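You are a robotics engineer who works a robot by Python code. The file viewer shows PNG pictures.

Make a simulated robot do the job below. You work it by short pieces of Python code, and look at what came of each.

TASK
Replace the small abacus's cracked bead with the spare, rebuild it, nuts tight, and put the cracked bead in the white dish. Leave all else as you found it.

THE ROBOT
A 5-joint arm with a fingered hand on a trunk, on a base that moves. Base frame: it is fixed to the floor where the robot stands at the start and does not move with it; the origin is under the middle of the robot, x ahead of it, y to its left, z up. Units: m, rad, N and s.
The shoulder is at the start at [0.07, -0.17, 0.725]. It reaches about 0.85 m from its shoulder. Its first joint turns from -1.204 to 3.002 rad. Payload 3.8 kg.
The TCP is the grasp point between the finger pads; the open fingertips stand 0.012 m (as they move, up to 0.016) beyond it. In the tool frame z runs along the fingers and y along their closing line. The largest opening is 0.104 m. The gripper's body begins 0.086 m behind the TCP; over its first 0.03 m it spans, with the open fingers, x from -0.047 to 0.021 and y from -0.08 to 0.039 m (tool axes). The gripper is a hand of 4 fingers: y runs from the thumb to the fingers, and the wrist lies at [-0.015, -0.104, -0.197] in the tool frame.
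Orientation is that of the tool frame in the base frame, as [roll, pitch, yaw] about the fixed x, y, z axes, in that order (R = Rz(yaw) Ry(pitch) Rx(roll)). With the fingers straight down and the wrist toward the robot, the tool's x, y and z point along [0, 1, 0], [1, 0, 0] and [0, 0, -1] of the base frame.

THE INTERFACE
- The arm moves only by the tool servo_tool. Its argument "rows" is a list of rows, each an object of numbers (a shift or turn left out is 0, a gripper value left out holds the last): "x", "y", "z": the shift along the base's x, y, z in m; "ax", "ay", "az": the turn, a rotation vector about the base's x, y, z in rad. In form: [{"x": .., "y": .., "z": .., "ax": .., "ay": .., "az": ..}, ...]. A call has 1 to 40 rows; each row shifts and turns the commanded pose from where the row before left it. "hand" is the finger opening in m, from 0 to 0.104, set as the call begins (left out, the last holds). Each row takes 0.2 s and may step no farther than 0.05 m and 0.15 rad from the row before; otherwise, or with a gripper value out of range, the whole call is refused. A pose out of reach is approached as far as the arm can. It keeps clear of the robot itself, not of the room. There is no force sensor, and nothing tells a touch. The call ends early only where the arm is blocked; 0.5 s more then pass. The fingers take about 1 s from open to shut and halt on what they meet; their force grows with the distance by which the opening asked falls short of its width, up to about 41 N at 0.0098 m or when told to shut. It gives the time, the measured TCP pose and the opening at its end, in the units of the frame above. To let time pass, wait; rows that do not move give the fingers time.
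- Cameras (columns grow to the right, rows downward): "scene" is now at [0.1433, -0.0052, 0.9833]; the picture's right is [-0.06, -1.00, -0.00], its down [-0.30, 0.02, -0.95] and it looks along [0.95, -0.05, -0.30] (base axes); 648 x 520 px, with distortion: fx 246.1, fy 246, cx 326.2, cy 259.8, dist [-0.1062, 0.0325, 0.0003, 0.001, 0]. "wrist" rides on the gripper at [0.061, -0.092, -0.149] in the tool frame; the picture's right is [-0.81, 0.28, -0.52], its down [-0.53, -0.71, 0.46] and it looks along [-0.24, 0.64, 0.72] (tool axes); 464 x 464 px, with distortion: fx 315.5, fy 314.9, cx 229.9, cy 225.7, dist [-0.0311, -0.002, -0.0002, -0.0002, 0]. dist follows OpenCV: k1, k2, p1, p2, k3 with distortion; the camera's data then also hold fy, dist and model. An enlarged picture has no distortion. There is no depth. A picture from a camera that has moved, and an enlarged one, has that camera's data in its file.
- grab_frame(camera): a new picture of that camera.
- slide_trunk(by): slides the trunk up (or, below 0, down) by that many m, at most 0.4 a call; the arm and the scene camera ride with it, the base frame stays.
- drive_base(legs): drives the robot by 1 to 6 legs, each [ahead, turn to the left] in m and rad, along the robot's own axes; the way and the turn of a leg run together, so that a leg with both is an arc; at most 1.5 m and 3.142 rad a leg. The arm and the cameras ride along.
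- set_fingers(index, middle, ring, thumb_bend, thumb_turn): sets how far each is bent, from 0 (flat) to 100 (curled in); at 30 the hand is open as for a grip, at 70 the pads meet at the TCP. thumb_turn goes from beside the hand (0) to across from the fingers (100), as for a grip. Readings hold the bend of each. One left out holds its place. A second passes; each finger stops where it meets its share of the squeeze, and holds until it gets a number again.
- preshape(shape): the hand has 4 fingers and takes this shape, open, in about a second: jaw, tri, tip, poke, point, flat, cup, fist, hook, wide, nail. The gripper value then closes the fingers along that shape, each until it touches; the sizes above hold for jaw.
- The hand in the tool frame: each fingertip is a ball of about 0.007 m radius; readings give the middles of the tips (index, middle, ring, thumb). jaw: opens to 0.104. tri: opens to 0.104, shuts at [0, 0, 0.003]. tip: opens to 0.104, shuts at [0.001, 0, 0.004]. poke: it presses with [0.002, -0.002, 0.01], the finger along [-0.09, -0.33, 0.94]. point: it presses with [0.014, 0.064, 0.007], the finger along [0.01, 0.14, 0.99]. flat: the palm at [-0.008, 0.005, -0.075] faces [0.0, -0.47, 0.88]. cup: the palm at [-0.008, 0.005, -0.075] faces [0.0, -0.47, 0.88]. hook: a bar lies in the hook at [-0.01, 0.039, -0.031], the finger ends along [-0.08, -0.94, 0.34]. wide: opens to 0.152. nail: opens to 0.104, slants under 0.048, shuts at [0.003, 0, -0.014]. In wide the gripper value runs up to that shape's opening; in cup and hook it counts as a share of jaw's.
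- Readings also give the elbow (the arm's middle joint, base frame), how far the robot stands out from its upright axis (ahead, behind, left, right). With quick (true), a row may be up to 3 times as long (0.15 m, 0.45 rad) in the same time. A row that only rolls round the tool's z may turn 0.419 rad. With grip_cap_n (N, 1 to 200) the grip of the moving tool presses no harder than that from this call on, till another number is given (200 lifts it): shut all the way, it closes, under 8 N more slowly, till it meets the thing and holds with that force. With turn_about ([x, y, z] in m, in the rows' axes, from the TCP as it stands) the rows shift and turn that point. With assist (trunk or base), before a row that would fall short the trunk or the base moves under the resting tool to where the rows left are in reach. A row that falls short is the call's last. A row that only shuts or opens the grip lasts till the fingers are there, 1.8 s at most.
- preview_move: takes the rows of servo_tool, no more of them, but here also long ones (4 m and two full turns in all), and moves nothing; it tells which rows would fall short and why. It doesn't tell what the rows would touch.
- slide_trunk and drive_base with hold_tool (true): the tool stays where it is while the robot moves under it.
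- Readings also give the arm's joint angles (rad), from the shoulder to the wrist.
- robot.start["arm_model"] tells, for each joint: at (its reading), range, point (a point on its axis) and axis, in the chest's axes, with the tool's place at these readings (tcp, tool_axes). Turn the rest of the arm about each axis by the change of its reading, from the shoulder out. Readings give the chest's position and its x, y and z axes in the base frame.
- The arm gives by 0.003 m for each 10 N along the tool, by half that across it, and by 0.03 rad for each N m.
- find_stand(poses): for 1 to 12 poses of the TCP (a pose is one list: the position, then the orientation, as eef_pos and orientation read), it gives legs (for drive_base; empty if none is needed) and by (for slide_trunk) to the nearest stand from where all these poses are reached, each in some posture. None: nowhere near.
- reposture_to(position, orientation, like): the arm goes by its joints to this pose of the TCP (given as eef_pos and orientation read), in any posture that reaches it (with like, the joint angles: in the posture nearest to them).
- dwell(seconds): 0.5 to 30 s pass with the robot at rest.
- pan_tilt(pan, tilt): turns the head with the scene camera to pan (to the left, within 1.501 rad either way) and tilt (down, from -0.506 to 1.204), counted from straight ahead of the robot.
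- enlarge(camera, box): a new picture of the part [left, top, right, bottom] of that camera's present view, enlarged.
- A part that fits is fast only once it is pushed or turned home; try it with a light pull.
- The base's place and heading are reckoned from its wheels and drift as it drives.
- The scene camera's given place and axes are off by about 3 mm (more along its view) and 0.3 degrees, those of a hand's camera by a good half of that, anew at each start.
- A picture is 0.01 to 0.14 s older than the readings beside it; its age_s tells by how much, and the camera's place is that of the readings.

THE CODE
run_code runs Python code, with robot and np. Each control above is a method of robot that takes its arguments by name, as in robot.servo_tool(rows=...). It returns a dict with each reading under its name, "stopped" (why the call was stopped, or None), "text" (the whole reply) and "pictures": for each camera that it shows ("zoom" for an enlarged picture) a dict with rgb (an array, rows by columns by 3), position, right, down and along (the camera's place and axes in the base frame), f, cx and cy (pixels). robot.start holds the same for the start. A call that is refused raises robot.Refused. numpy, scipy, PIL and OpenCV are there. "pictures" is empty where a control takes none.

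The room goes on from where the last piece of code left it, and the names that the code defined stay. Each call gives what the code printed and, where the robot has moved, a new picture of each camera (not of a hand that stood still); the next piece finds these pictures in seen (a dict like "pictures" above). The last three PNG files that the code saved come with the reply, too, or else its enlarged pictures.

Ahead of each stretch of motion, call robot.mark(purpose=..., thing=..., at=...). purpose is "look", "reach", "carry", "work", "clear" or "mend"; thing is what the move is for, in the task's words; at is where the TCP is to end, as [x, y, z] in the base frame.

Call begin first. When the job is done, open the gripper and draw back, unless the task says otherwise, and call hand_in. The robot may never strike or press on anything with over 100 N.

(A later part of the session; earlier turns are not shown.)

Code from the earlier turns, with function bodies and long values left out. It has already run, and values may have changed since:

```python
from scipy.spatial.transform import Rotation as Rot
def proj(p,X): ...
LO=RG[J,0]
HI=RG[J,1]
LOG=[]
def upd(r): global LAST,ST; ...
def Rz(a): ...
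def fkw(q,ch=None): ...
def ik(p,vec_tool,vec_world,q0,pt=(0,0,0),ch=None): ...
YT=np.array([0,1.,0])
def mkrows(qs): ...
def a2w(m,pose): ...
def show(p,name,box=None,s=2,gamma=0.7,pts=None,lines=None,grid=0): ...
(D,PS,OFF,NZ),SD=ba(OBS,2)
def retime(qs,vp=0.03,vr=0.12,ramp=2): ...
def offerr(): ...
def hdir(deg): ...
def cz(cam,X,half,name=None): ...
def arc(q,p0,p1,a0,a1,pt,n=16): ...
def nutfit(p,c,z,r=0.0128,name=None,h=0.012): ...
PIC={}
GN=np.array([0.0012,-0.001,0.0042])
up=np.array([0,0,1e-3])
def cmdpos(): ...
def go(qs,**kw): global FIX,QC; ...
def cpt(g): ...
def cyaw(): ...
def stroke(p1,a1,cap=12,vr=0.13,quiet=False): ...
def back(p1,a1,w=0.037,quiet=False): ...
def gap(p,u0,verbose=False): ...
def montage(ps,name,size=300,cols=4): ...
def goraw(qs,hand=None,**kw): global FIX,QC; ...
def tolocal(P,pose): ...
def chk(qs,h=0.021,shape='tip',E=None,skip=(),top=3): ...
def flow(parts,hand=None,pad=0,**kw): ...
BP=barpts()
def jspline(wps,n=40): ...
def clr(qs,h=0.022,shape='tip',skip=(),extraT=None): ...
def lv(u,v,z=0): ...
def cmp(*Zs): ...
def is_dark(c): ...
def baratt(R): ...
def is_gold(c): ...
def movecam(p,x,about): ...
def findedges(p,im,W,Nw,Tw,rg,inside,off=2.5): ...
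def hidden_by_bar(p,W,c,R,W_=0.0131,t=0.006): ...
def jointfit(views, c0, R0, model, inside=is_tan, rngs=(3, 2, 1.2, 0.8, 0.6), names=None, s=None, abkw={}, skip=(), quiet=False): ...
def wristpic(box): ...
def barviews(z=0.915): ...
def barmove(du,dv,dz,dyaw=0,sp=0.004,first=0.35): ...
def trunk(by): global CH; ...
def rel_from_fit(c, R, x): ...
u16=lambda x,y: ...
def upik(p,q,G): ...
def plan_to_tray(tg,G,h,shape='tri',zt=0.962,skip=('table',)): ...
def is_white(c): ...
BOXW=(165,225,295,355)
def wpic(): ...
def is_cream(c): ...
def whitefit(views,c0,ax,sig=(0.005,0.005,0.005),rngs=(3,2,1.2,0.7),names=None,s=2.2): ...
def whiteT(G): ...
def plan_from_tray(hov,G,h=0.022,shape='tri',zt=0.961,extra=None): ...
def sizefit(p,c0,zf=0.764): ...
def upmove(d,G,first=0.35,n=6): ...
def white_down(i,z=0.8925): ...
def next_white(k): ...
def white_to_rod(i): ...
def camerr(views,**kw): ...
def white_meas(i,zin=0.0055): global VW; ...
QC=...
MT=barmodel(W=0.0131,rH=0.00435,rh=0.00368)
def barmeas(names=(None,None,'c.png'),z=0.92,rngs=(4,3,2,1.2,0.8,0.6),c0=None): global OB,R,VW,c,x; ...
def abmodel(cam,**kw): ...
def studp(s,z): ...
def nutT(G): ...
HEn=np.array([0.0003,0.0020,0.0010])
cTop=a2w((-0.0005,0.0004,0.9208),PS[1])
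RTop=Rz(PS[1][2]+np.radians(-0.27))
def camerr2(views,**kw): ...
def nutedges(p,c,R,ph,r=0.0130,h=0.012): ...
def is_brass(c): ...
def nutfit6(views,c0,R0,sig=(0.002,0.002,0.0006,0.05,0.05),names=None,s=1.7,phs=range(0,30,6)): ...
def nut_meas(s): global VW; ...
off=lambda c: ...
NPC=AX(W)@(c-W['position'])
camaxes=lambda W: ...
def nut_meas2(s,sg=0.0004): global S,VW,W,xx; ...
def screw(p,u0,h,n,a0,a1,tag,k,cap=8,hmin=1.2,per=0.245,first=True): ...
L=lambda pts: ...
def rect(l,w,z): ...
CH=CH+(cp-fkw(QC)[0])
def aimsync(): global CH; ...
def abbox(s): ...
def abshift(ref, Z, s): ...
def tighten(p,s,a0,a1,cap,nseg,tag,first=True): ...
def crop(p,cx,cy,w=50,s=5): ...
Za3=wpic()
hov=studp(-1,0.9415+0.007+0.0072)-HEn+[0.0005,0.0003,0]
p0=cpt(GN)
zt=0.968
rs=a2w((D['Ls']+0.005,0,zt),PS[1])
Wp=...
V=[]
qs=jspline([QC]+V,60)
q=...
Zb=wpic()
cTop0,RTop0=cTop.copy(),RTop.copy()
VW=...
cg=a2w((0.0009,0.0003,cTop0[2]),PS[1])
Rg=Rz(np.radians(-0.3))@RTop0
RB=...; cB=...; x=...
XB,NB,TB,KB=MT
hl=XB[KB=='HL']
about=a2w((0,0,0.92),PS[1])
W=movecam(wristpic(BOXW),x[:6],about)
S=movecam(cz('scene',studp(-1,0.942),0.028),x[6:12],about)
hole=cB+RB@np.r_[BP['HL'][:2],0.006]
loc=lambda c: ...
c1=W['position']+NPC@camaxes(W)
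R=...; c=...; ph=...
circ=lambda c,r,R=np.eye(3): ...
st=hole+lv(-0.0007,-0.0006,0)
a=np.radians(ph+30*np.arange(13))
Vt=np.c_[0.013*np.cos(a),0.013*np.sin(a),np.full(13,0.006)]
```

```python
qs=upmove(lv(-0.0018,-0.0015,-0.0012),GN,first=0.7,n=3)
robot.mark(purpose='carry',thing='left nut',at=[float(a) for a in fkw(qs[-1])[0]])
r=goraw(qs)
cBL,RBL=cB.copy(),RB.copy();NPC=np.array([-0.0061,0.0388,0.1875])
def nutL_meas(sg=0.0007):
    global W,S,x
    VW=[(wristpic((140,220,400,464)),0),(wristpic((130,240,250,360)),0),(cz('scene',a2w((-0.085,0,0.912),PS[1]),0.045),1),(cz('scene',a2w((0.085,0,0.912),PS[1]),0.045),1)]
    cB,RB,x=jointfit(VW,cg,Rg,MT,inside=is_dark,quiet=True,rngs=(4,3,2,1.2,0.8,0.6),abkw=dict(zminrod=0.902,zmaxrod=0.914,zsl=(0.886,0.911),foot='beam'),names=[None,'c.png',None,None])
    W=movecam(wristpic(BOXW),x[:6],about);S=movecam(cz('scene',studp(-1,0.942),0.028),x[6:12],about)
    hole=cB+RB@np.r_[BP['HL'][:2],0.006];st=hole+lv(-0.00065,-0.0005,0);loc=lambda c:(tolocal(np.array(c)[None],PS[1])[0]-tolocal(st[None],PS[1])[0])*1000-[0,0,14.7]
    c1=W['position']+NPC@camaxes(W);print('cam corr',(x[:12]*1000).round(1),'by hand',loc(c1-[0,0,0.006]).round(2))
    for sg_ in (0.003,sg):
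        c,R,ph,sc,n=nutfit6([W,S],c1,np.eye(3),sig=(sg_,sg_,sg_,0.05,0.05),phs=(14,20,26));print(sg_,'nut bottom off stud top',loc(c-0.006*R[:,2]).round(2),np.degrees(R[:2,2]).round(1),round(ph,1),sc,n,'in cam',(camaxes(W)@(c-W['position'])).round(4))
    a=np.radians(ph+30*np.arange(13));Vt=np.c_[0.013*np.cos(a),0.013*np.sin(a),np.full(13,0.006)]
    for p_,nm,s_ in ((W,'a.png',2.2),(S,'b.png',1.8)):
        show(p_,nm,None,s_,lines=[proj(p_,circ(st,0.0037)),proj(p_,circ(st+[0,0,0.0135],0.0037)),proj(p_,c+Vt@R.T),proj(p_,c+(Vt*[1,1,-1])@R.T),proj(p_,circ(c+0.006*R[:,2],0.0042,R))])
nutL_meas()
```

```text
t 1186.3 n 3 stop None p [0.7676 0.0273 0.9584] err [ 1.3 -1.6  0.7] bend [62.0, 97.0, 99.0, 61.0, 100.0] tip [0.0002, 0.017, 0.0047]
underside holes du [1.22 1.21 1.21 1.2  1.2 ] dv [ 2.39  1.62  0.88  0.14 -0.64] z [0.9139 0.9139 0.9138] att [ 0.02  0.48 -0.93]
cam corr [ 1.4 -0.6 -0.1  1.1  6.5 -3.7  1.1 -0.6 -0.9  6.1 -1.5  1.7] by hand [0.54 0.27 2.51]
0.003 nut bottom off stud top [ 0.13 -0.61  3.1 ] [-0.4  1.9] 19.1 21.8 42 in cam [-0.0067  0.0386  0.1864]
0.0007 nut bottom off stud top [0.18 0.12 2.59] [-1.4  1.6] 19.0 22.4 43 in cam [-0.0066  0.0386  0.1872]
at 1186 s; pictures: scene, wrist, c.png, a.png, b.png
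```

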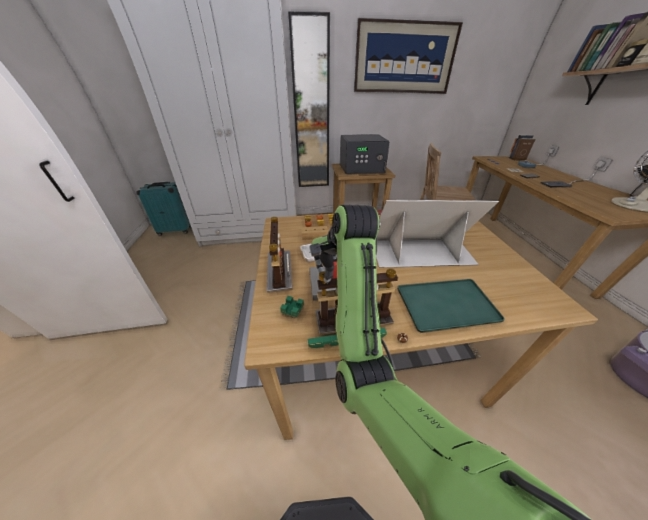

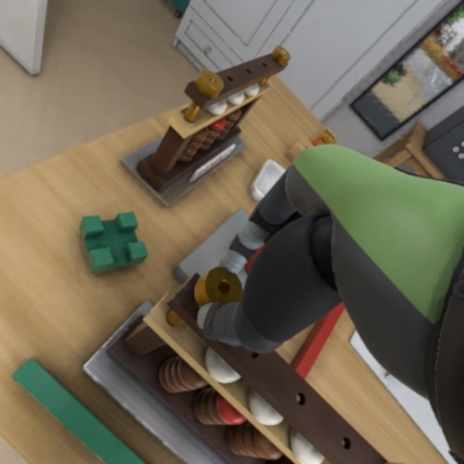

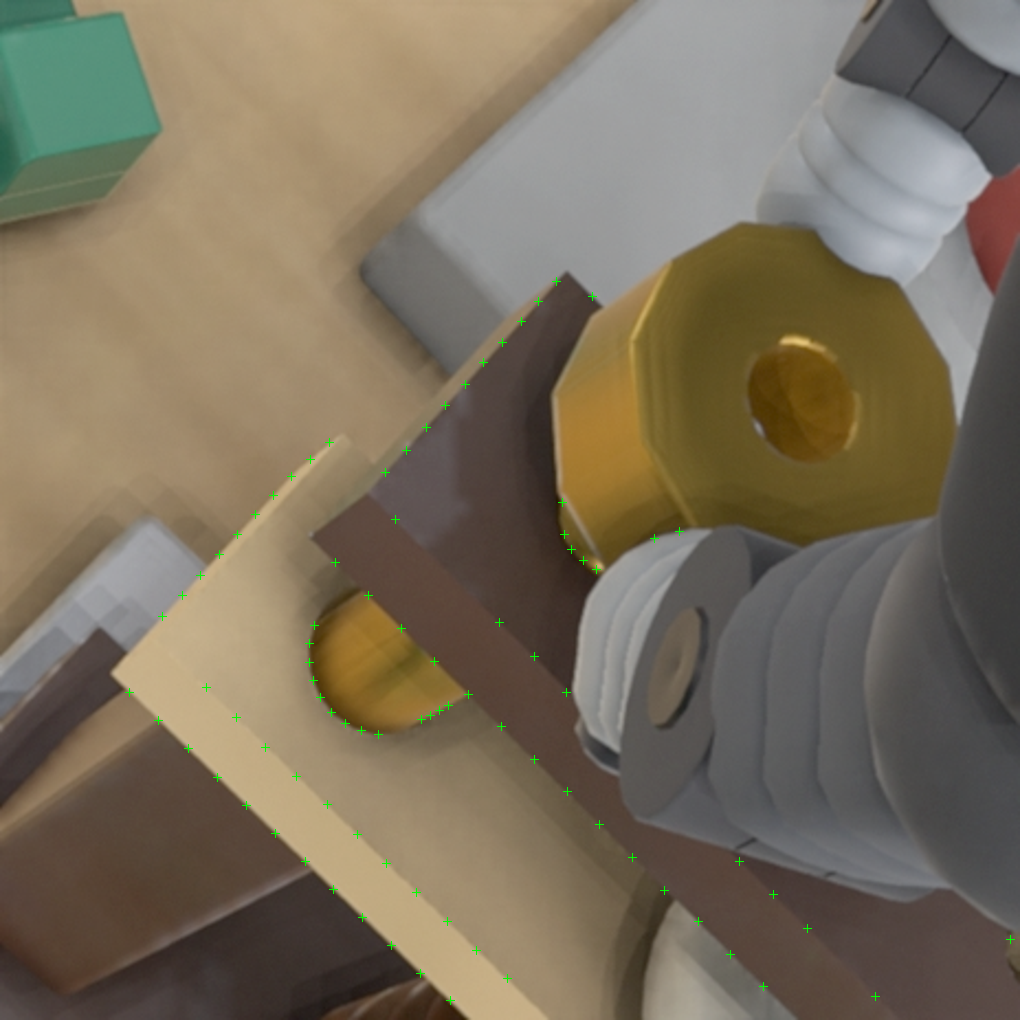

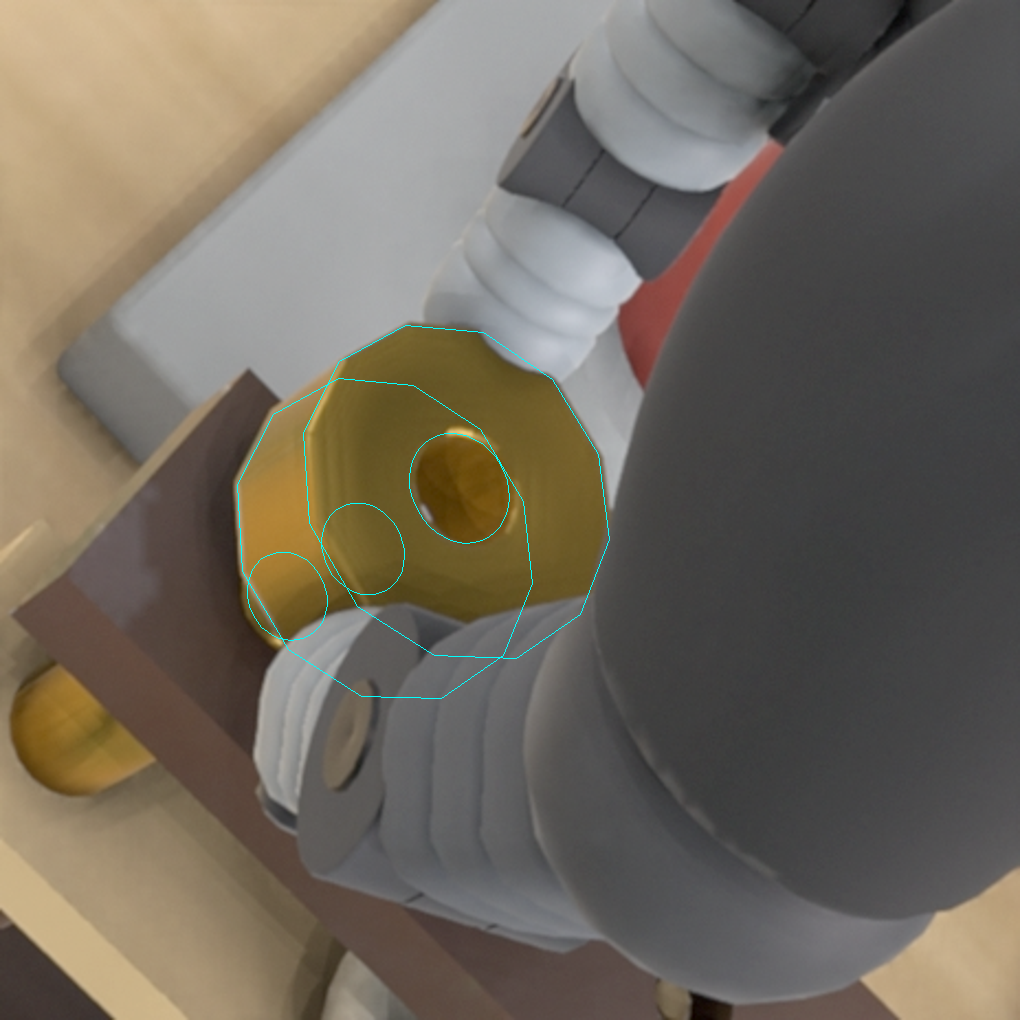

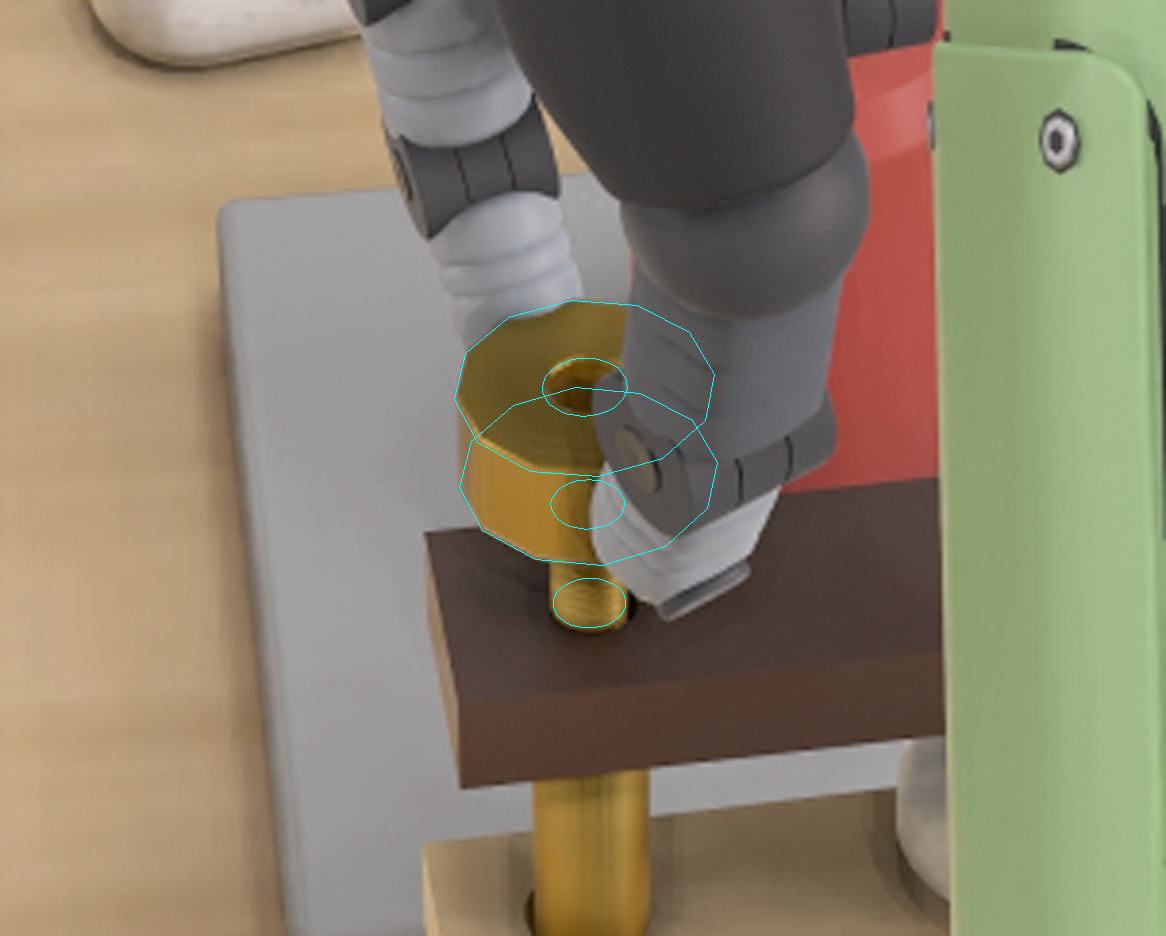

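```python
Z0=wpic()
qs=upmove(lv(-0.0001,0.0,-0.006),GN,n=5)
robot.mark(purpose='carry',thing='left nut',at=[float(a) for a in fkw(qs[-1])[0]-[0,0,0.006]])
r=goraw(qs);Z1=wpic();cmp(Z0,Z1);show(cz('scene',studp(-1,0.94),0.028),'b.png',None,1.6)
```

```text
t 1187.8 n 5 stop None p [0.7662 0.0271 0.9505] err [-0.2 -1.9 -1.2] bend [62.0, 97.0, 99.0, 61.0, 100.0] tip [0.0002, 0.017, 0.0047]
at 1188 s; pictures: scene, wrist, a.png, b.png
```

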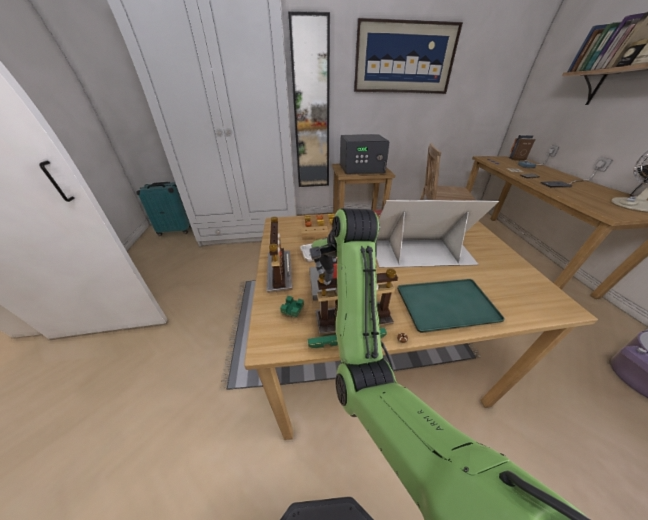

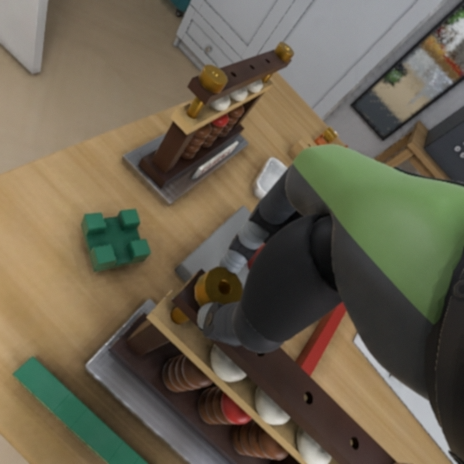

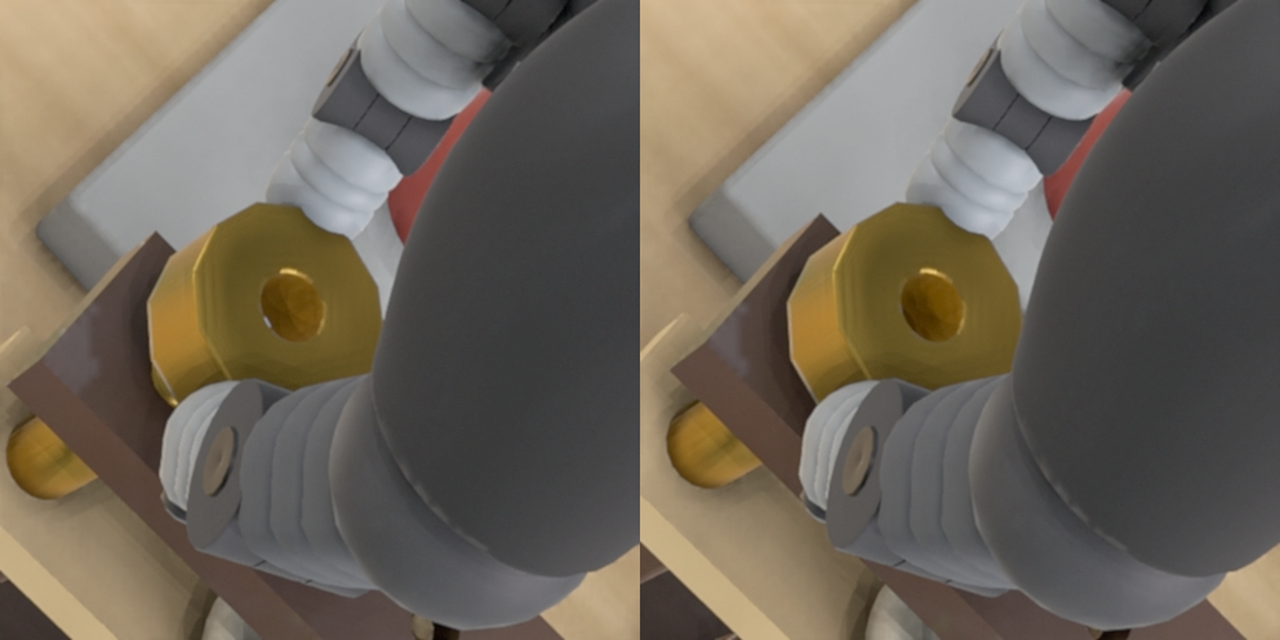

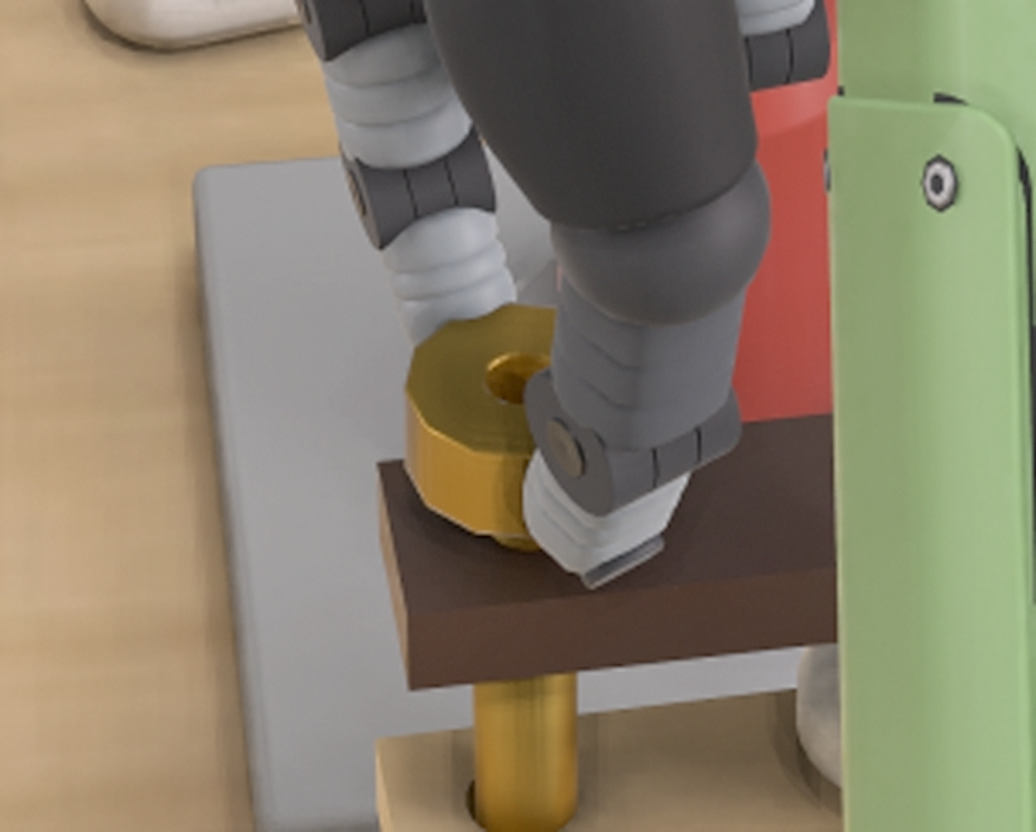

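```python
aimsync()
qs=upmove(lv(0.0,0.0,-0.0052),GN,n=4)
r=goraw(qs);Z2=wpic()
G1=np.array([-0.0008,-0.0014,0.0042]);pa=cpt(G1);print(pa,studp(-1,pa[2]),cyaw())
qs=arc(QC,pa,pa-[0,0,0.0007],cyaw(),-28,G1)
robot.mark(purpose='work',thing='left nut',at=[float(a) for a in fkw(qs[-1])[0]])
print(chk(qs,0.02,'tip',top=4))
cmp(Z1,Z2);show(cz('scene',studp(-1,0.94),0.028),'b.png',None,1.6)
```

```text
aim drift [ 0.06 -0.01  0.42] reading - aim [-0.21 -1.93 -1.62]
t 1189.0 n 4 stop None p [0.7665 0.0274 0.9471] err [ 0.1 -1.6  0.2] bend [62.0, 97.0, 99.0, 61.0, 100.0] tip [0.0002, 0.017, 0.0047]
[0.7651 0.028  0.9427] [0.7662 0.0297 0.9427] 8.241211692655366
[(7.8, 'thumb', 'postL', 15), (10.2, 'thumb', 'bar', 15), (30.5, 'curl', 'rod1', 15), (47.7, 'index', 'white1', 15)]
at 1189 s; pictures: scene, wrist, a.png, b.png
```

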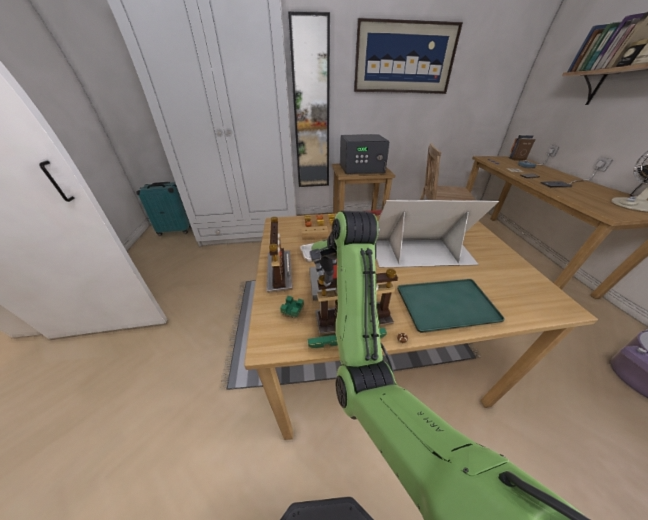

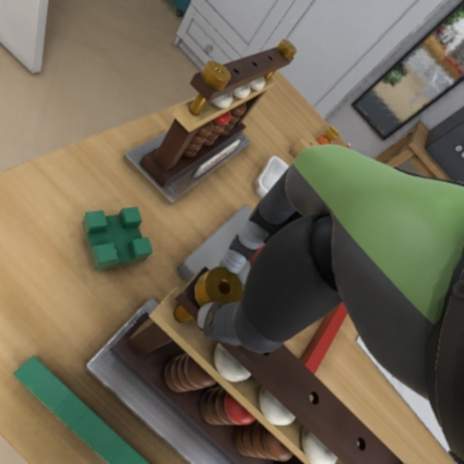

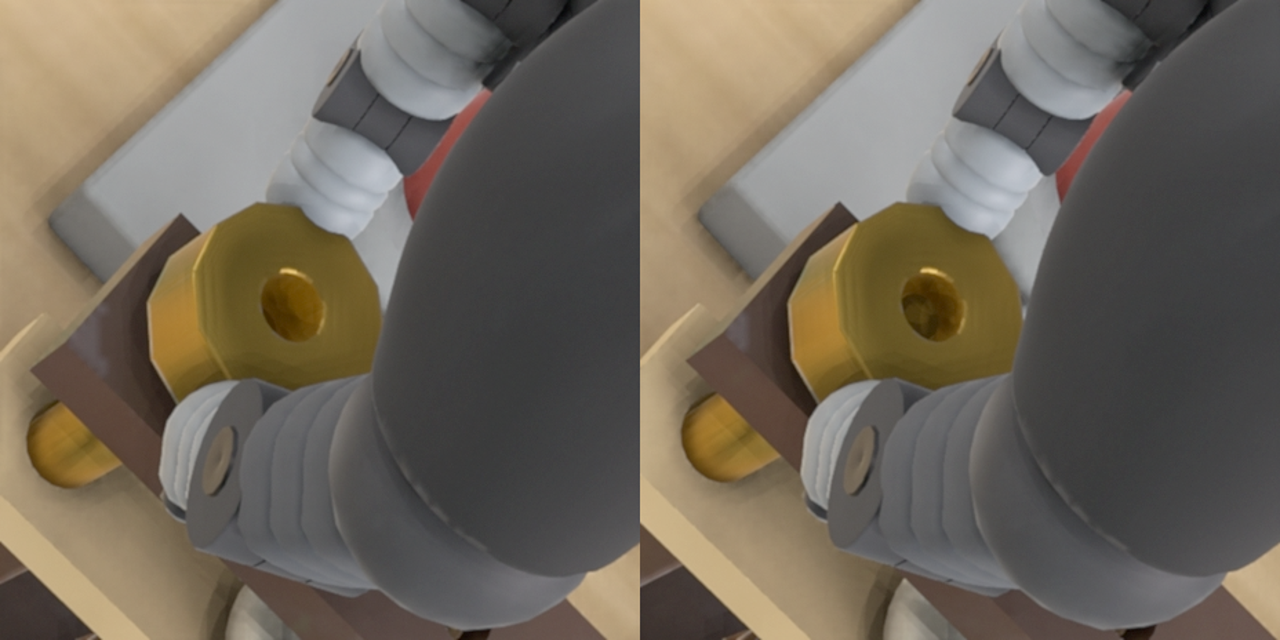

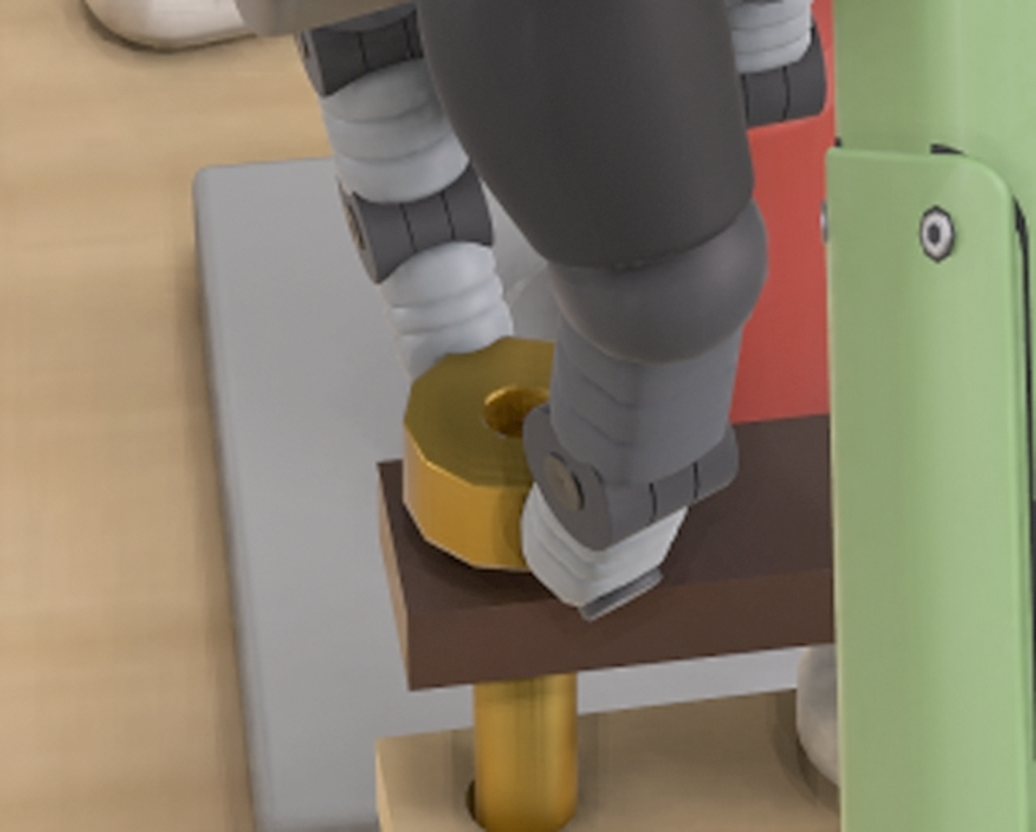

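```python
q1=arc(QC,pa,pa-[0,0,0.0019],cyaw(),cyaw()-4,G1,n=4);q2=arc(q1[-1],pa-[0,0,0.0019],pa-[0,0,0.0028],cyaw()-4,-28,G1)
robot.mark(purpose='work',thing='left nut',at=[float(a) for a in fkw(q2[-1])[0]])
r=go(q1+q2,vr=0.10,ramp=2,cap=5);print(r['fingertips'])
B=cz('wrist',studp(-1,0.94),0.03);show(B,'a.png',None,2);show(cz('scene',studp(-1,0.94),0.028),'b.png',None,1.6)
print([(a_,round(np.degrees(np.arccos(-fkw(arc(QC,cpt(GN),pa,cyaw(),a_,GN)[-1])[1][2,2])),1),np.minimum(arc(QC,cpt(GN),pa,cyaw(),a_,GN)[-1]-LO,HI-arc(QC,cpt(GN),pa,cyaw(),a_,GN)[-1]).min().round(3)) for a_ in (-30,-28,40,44,46)])
```

```text
t 1191.5 n 10 stop None p [0.7645 0.0258 0.9438] err mm [-1.3 -0.6 -0.2] rad [0.008 0.001 0.003] op 0.0207 bend [62.0, 100.0, 100.0, 61.0, 100.0]
[[0.0004, 0.0157, 0.0042], [-0.0082, -0.0039, -0.057], [-0.0258, -0.0049, -0.0645], [0.0001, -0.0195, 0.0032]]
[(-30, 27.9, 0.221), (-28, 26.0, 0.221), (40, 24.8, 0.123), (44, 29.6, 0.11), (46, 32.3, 0.103)]
at 1191 s; pictures: scene, wrist, a.png, b.png
```

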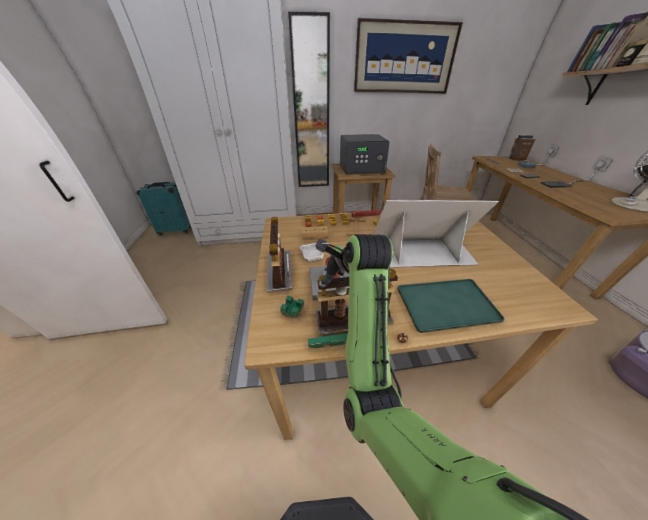

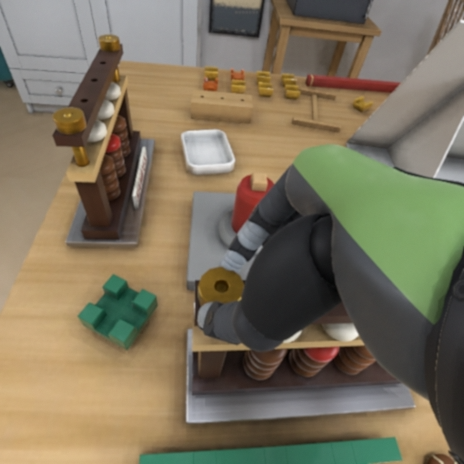

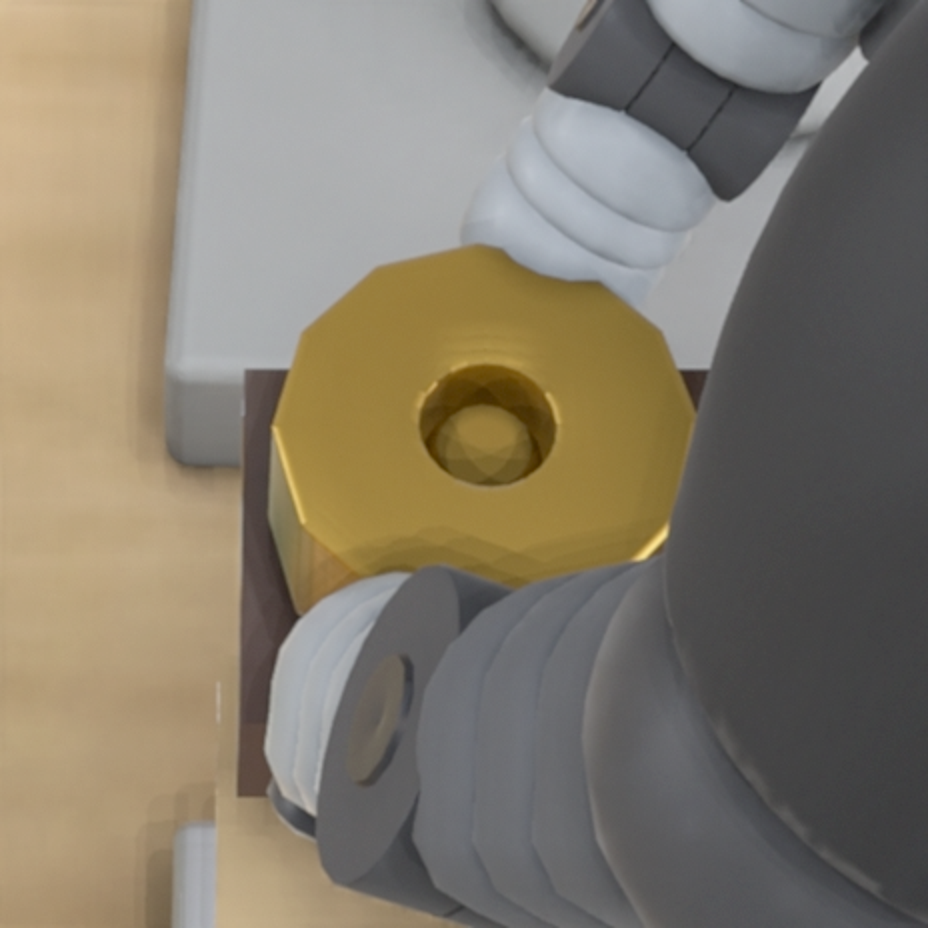

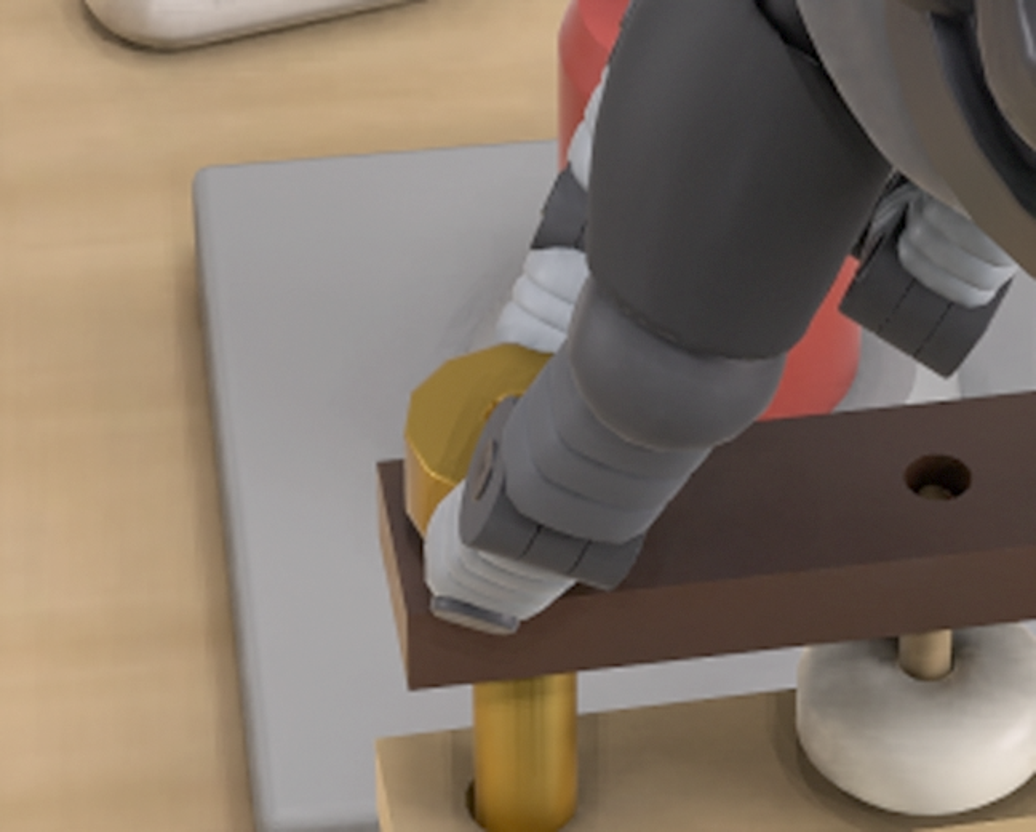

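```python
pL=np.array([0.7651,0.0275,0.9336])
def screw(p,u0,h,n,a0,a1,tag,k,cap=8,hmin=1.2,per=0.225,tol=2.2):
    ms=[];odd=False;out=[]
    for i in range(n):
        k+=1;hh=max(h-0.7,hmin)
        back(p+hh*up,a0,quiet=True);eb=((ST['p']-fkw(QC)[0])*1e3).round(1)
        B=cz('wrist',p+h*up,0.03);PIC[f'{tag}{k}start']=B;ms.append(B);g2=gap(B,u0)
        if not abs(g2-h-0.6)<tol: print('gap',g2,'h',h);odd=True;k-=1;break
        o=stroke(p+max(hh-0.4,hmin)*up,a1,cap=cap,quiet=True);bd=[(L['bend'][0],L['bend'][3]) for L in LOG[-2:]]
        out.append((B,h,(k,o,'h',round(h,2),'gap',g2,'t',LAST['time'],bd,'tipx',[(L['tips'][0][0],L['tips'][3][0]) for L in LOG[-2:]],'err',eb,((ST['p']-fkw(QC)[0])*1e3).round(1))))
        h=max(0,h-per)
        if min(o)<0.014 or abs(bd[0][0]-bd[0][1])>6: odd=True;break
    for B,h_,t in out: print(*t,'phase',nutfit(B,p+HEn,D['zn']+h_*1e-3)['ph'])
    montage(ms,'a.png',size=300,cols=4);return h,k,odd
qa=arc(QC,cpt(GN),pL+1.2*up,cyaw(),43,GN);print(chk(qa,0.027,'tip',top=4))
robot.mark(purpose='work',thing='left nut',at=[float(a) for a in pL+[0,0,0.009]])
h,k,odd=screw(pL,-D['Ls'],5.2,4,43,-29,'tl',0);print(h,k,odd)
Bn=cz('wrist',studp(-1,0.935),0.03);show(Bn,'b.png',None,1.5)
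```

```text
[(3.1, 'index', 'bar', 15), (14.7, 'thumb', 'postL', 0), (23.1, 'thumb', 'rod1', 15), (35.0, 'thumb', 'white1', 15)]
Traceback (most recent call last):
  File "code332", line 9, in screw
    o=stroke(p+max(hh-0.4,hmin)*up,a1,cap=cap,quiet=True);bd=[(L['bend'][0],L['bend'][3]) for L in LOG[-2:]]
  File "code26", line 16, in stroke
    r=go(arc(QC,cpt(GN),p1,cyaw(),a1,GN),vr=vr,ramp=1,quiet=quiet);return o,r['opening']
  File "code26", line 11, in go
    qs=[QC]+list(qs);r=run(qs,fix=FIX,**kw);QC=np.array(qs[-1]);FIX=None;return r
                       ~~~^^^^^^^^^^^^^^^^^
  File "code19", line 31, in run
    if not t.startswith('every'): raise Exception(t)
                                  ^^^^^^^^^^^^^^^^^^
Exception: would fall short: row 7 (row 7: the arm can't take that pose from this posture; short by 0.003 m and 0.07 rad; no clear posture reaches the last pose from here; it does with the tool turned by [-0.07, 0.227, 0.105] rad about the base axes; with assist the robot looks for a place from which the rows are in reach)
fingertips at the last pose, as now bent (base frame): [[0.781, 0.017, 0.937], [0.745, -0.005, 0.981], [0.733, -0.019, 0.981], [0.75, 0.034, 0.939]]
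at 1198 s; pictures: scene, wrist, 2499_zoom.png
```

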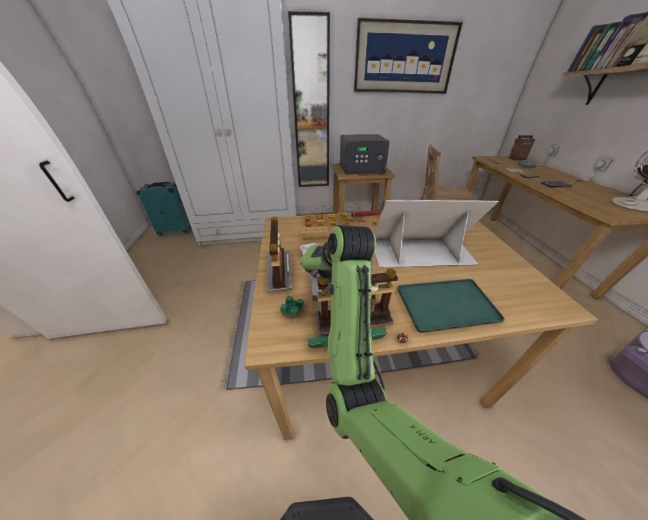

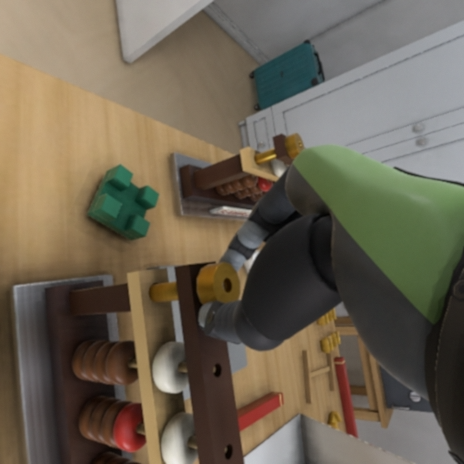

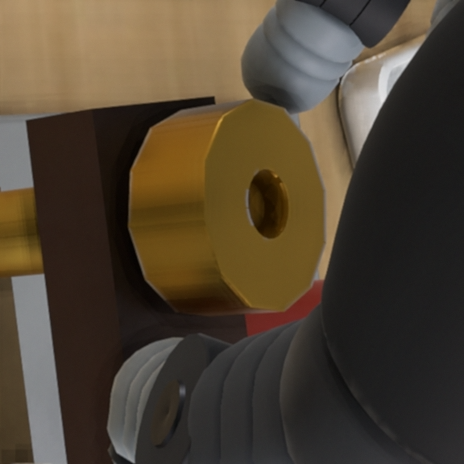

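```python
print(ST['q'].round(3),QC.round(3),LO,HI,(ST['p']-fkw(QC)[0])*1000,Rot.from_matrix(ST['R']@fkw(QC)[1].T).as_rotvec())
aimsync(); print(offerr())
qa=arc(QC,cpt(GN),pL+4.1*up,cyaw(),-29,GN)
for vr in (0.13,0.11,0.09):
    qq=retime([QC]+qa,0.03,vr,1);print(vr,len(qq),robot.preview_move(rows=mkrows(qq))['text'][:200])
print(np.array(retime([QC]+qa,0.03,0.13,1)).round(3))
```

```text
[ 0.712 -0.284  1.798 -1.794 -0.955] [ 0.684 -0.287  1.823 -1.759 -1.046] [-1.1519 -0.4014  0.0349 -2.0071 -3.002 ] [2.9671 2.5656 2.5133 2.0071 3.002 ] [ 1.614  -1.574  -0.2643] [ 0.0571  0.0436 -0.0538]
aim drift [ 0.5  -1.37  0.2 ] reading - aim [ 1.11 -0.2  -0.46]
(0.0017187500000000015, array([ 0.7815, -0.0497,  0.6219]), [0.048984375, 0.052421875])
0.13 15 would fall short: row 7 (row 7: the arm can't take that pose from this posture; short by 0.003 m and 0.07 rad; no clear posture reaches the last pose from here; it does with the tool turned by [-0.07,
0.11 17 would fall short: row 9 (row 9: the arm can't take that pose from this posture; short by 0.003 m and 0.105 rad; no clear posture reaches the last pose from here; it does with the tool turned by [-0.07
0.09 20 every row is in reach
fingertips at the last pose, as now bent (base frame): [[0.781, 0.018, 0.937], [0.745, -0.004, 0.981], [0.733, -0.018, 0.981], [0.749, 0.036, 0.939]]
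[[ 0.684 -0.287  1.823 -1.759 -1.046]
 [ 0.702 -0.28   1.8   -1.777 -0.984]
 [ 0.735 -0.267  1.759 -1.806 -0.86 ]
 [ 0.76  -0.255  1.726 -1.826 -0.736]
 [ 0.777 -0.245  1.701 -1.84  -0.613]
 [ 0.788 -0.234  1.686 -1.848 -0.491]
 [ 0.792 -0.225  1.679 -1.852 -0.37 ]
 [ 0.791 -0.216  1.68  -1.853 -0.249]
 [ 0.785 -0.208  1.69  -1.851 -0.13 ]
 [ 0.772 -0.201  1.707 -1.845 -0.012]
 [ 0.755 -0.194  1.731 -1.835  0.105]
 [ 0.732 -0.189  1.761 -1.819  0.221]
 [ 0.703 -0.185  1.797 -1.797  0.334]
 [ 0.668 -0.183  1.837 -1.765  0.444]
 [ 0.649 -0.182  1.859 -1.747  0.498]]
at 1198 s; pictures: scene, wrist
```

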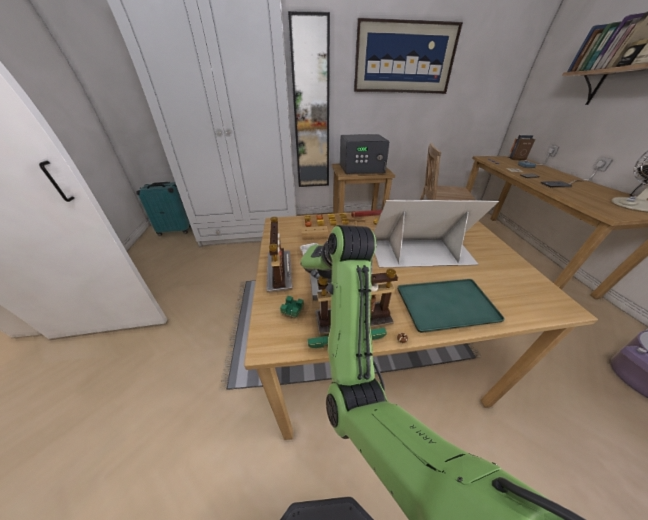

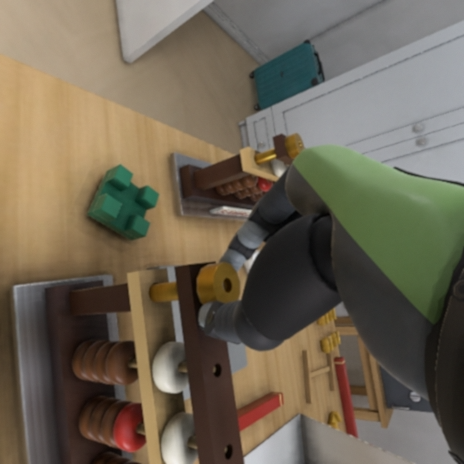

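```python
print(LAST['text'][:1500])
for L_ in LOG[-4:]:
    y=L_['R'][:,1];print(L_['t'],L_['op'],np.degrees(np.arctan2(y[1],y[0])).round(1),np.degrees(y[2]).round(2),L_['q'].round(3),L_['p']+L_['R']@GN,L_['c'])
print(robot.preview_move(rows=[{}])['text'])
```

```text
time: 1197.6
eef_pos: [0.7668, 0.0273, 0.9421]
orientation: [3.136, 0.425, 2.265]
opening: 0.0214
shape: tip
bend: [62.0, 96.0, 99.0, 62.0, 100.0]
fingertips: [[0.0012, 0.0163, 0.0042], [-0.0093, -0.0032, -0.0515], [-0.0251, -0.007, -0.0608], [-0.0007, -0.0185, 0.0026]]
joint angles: [0.712, -0.284, 0.0, 1.798, 0.0, -1.794, -0.955]
elbow: [0.4534, 0.065, 0.9162]
joints allow a turn about the tool's z of: [0.0, 0.0]
trunk travel left (down, up): [-0.598, 0.342]
robot x, y, heading: [0.1662, 0.2047, -0.222]
stands out: [0.651, 0.272, 0.309, 0.309]
chest position: [0.1747, 0.202, 1.1453]
chest axes: [[0.9756, -0.2194, -0.0003], [0.2194, 0.9756, 0.0002], [0.0002, -0.0003, 1.0]]
head pan, tilt: [-0.082, 0.658]
1189.0 0.022 8.3 -0.03 [ 0.801 -0.227  1.689 -1.873 -0.25 ] [0.7653 0.0285 0.9429] [0.1746 0.2022 1.1453]
1191.5 0.0207 -27.8 -0.29 [ 0.665 -0.192  1.857 -1.772  0.482] [0.765  0.0289 0.9406] [0.1745 0.2022 1.1453]
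1196.1 0.0366 39.9 0.29 [ 0.709 -0.284  1.803 -1.796 -0.956] [0.7652 0.0263 0.9379] [0.1745 0.2022 1.1453]
1197.6 0.0214 39.9 0.29 [ 0.712 -0.284  1.798 -1.794 -0.955] [0.7665 0.0262 0.9378] [0.1747 0.202  1.1453]
every row is in reach
fingertips at the last pose, as now bent (base frame): [[0.779, 0.038, 0.939], [0.754, 0.035, 0.994], [0.758, 0.025, 1.008], [0.752, 0.014, 0.94]]
at 1198 s; pictures: scene, wrist
```

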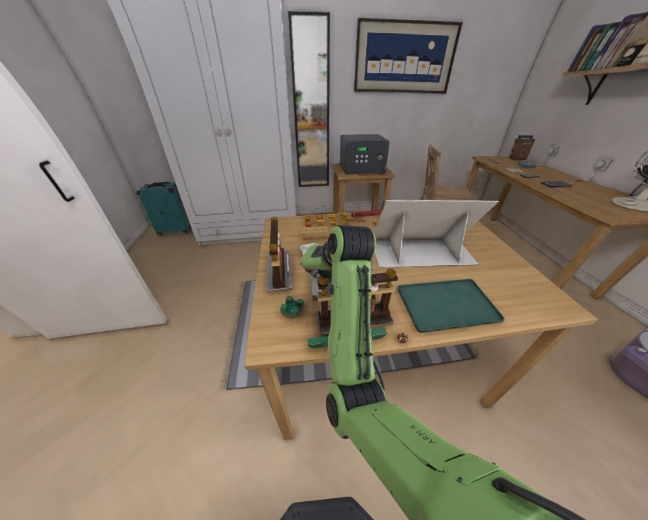

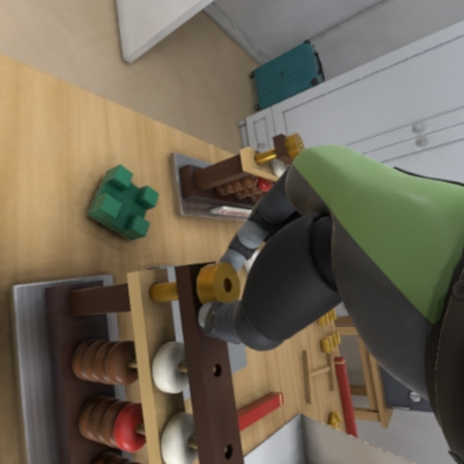

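```python
cp=cmdpos();CH=CH-np.array([0.0005,-0.00137,0.0002])
q_,e_=ik(cp,YT,hdir(39.9),QC,np.zeros(3));print(q_.round(3),e_);QC=q_;print((fkw(QC)[0]-cp)*1000,Rot.from_matrix(ST['R']@fkw(QC)[1].T).as_rotvec(),cpt(GN))
qa=arc(QC,cpt(GN),pL+4.1*up,cyaw(),-30,GN)
qq=retime([QC]+qa,0.03,0.13,1);t=robot.preview_move(rows=mkrows(qq))['text'];print(t[:200])
if t.startswith('every'):
    r=go(qa,vr=0.13,ramp=1)
    h,k,odd=screw(pL,-D['Ls'],4.95,4,38,-31,'tl',1);print(h,k,odd)
    Bn=cz('wrist',studp(-1,0.935),0.03);show(Bn,'b.png',None,1.5)
```

```text
[ 0.709 -0.276  1.793 -1.782 -0.965] 2.3366744881863823e-12
[ 0. -0.  0.] [0.0131 0.0043 0.0002] [0.7654 0.0263 0.9382]
every row is in reach
fingertips at the last pose, as now bent (base frame): [[0.78, 0.018, 0.938], [0.744, -0.002, 0.982], [0.732, -0.016, 0.983], [0.749, 0.035, 0.938]]
t 1200.6 n 13 stop None p [0.7637 0.0229 0.9417] err mm [-0.8 -1.5  0.8] rad [ 0.011 -0.007 -0.003] op 0.0203 bend [63.0, 100.0, 100.0, 62.0, 100.0]
2 (0.0207, 0.0201) h 4.95 gap 4.16 t 1209.1 [(62.0, 62.0), (63.0, 62.0)] tipx [(0.0002, -0.0003), (-0.0002, 0.001)] err [-0.2 -0.7  1.8] [ 0.  -0.7  0.2] phase 19.5
3 (0.0233, 0.0225) h 4.73 gap 4.16 t 1217.8 [(62.0, 60.0), (62.0, 59.0)] tipx [(0.0, 0.0001), (0.0006, 0.0007)] err [ 0.2  0.5 -0.1] [-0.8 -0.7  0.7] phase 12.1
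4 (0.0204, 0.0172) h 4.5 gap 4.11 t 1226.3 [(62.0, 61.0), (62.0, 62.0)] tipx [(0.0, -0.0005), (-0.0003, 0.0013)] err [ 0.3 -1.6  0.1] [-0.5 -1.9 -0.4] phase 28.0
5 (0.0203, 0.0201) h 4.28 gap 3.81 t 1235.1 [(61.0, 62.0), (63.0, 62.0)] tipx [(0.0, 0.0001), (-0.0005, 0.0003)] err [ 0.1 -0.3  1.8] [-0.5 -2.4  0.2] phase 8.4
4.050000000000002 5 False
at 1235 s; pictures: scene, wrist, a.png, b.png
```

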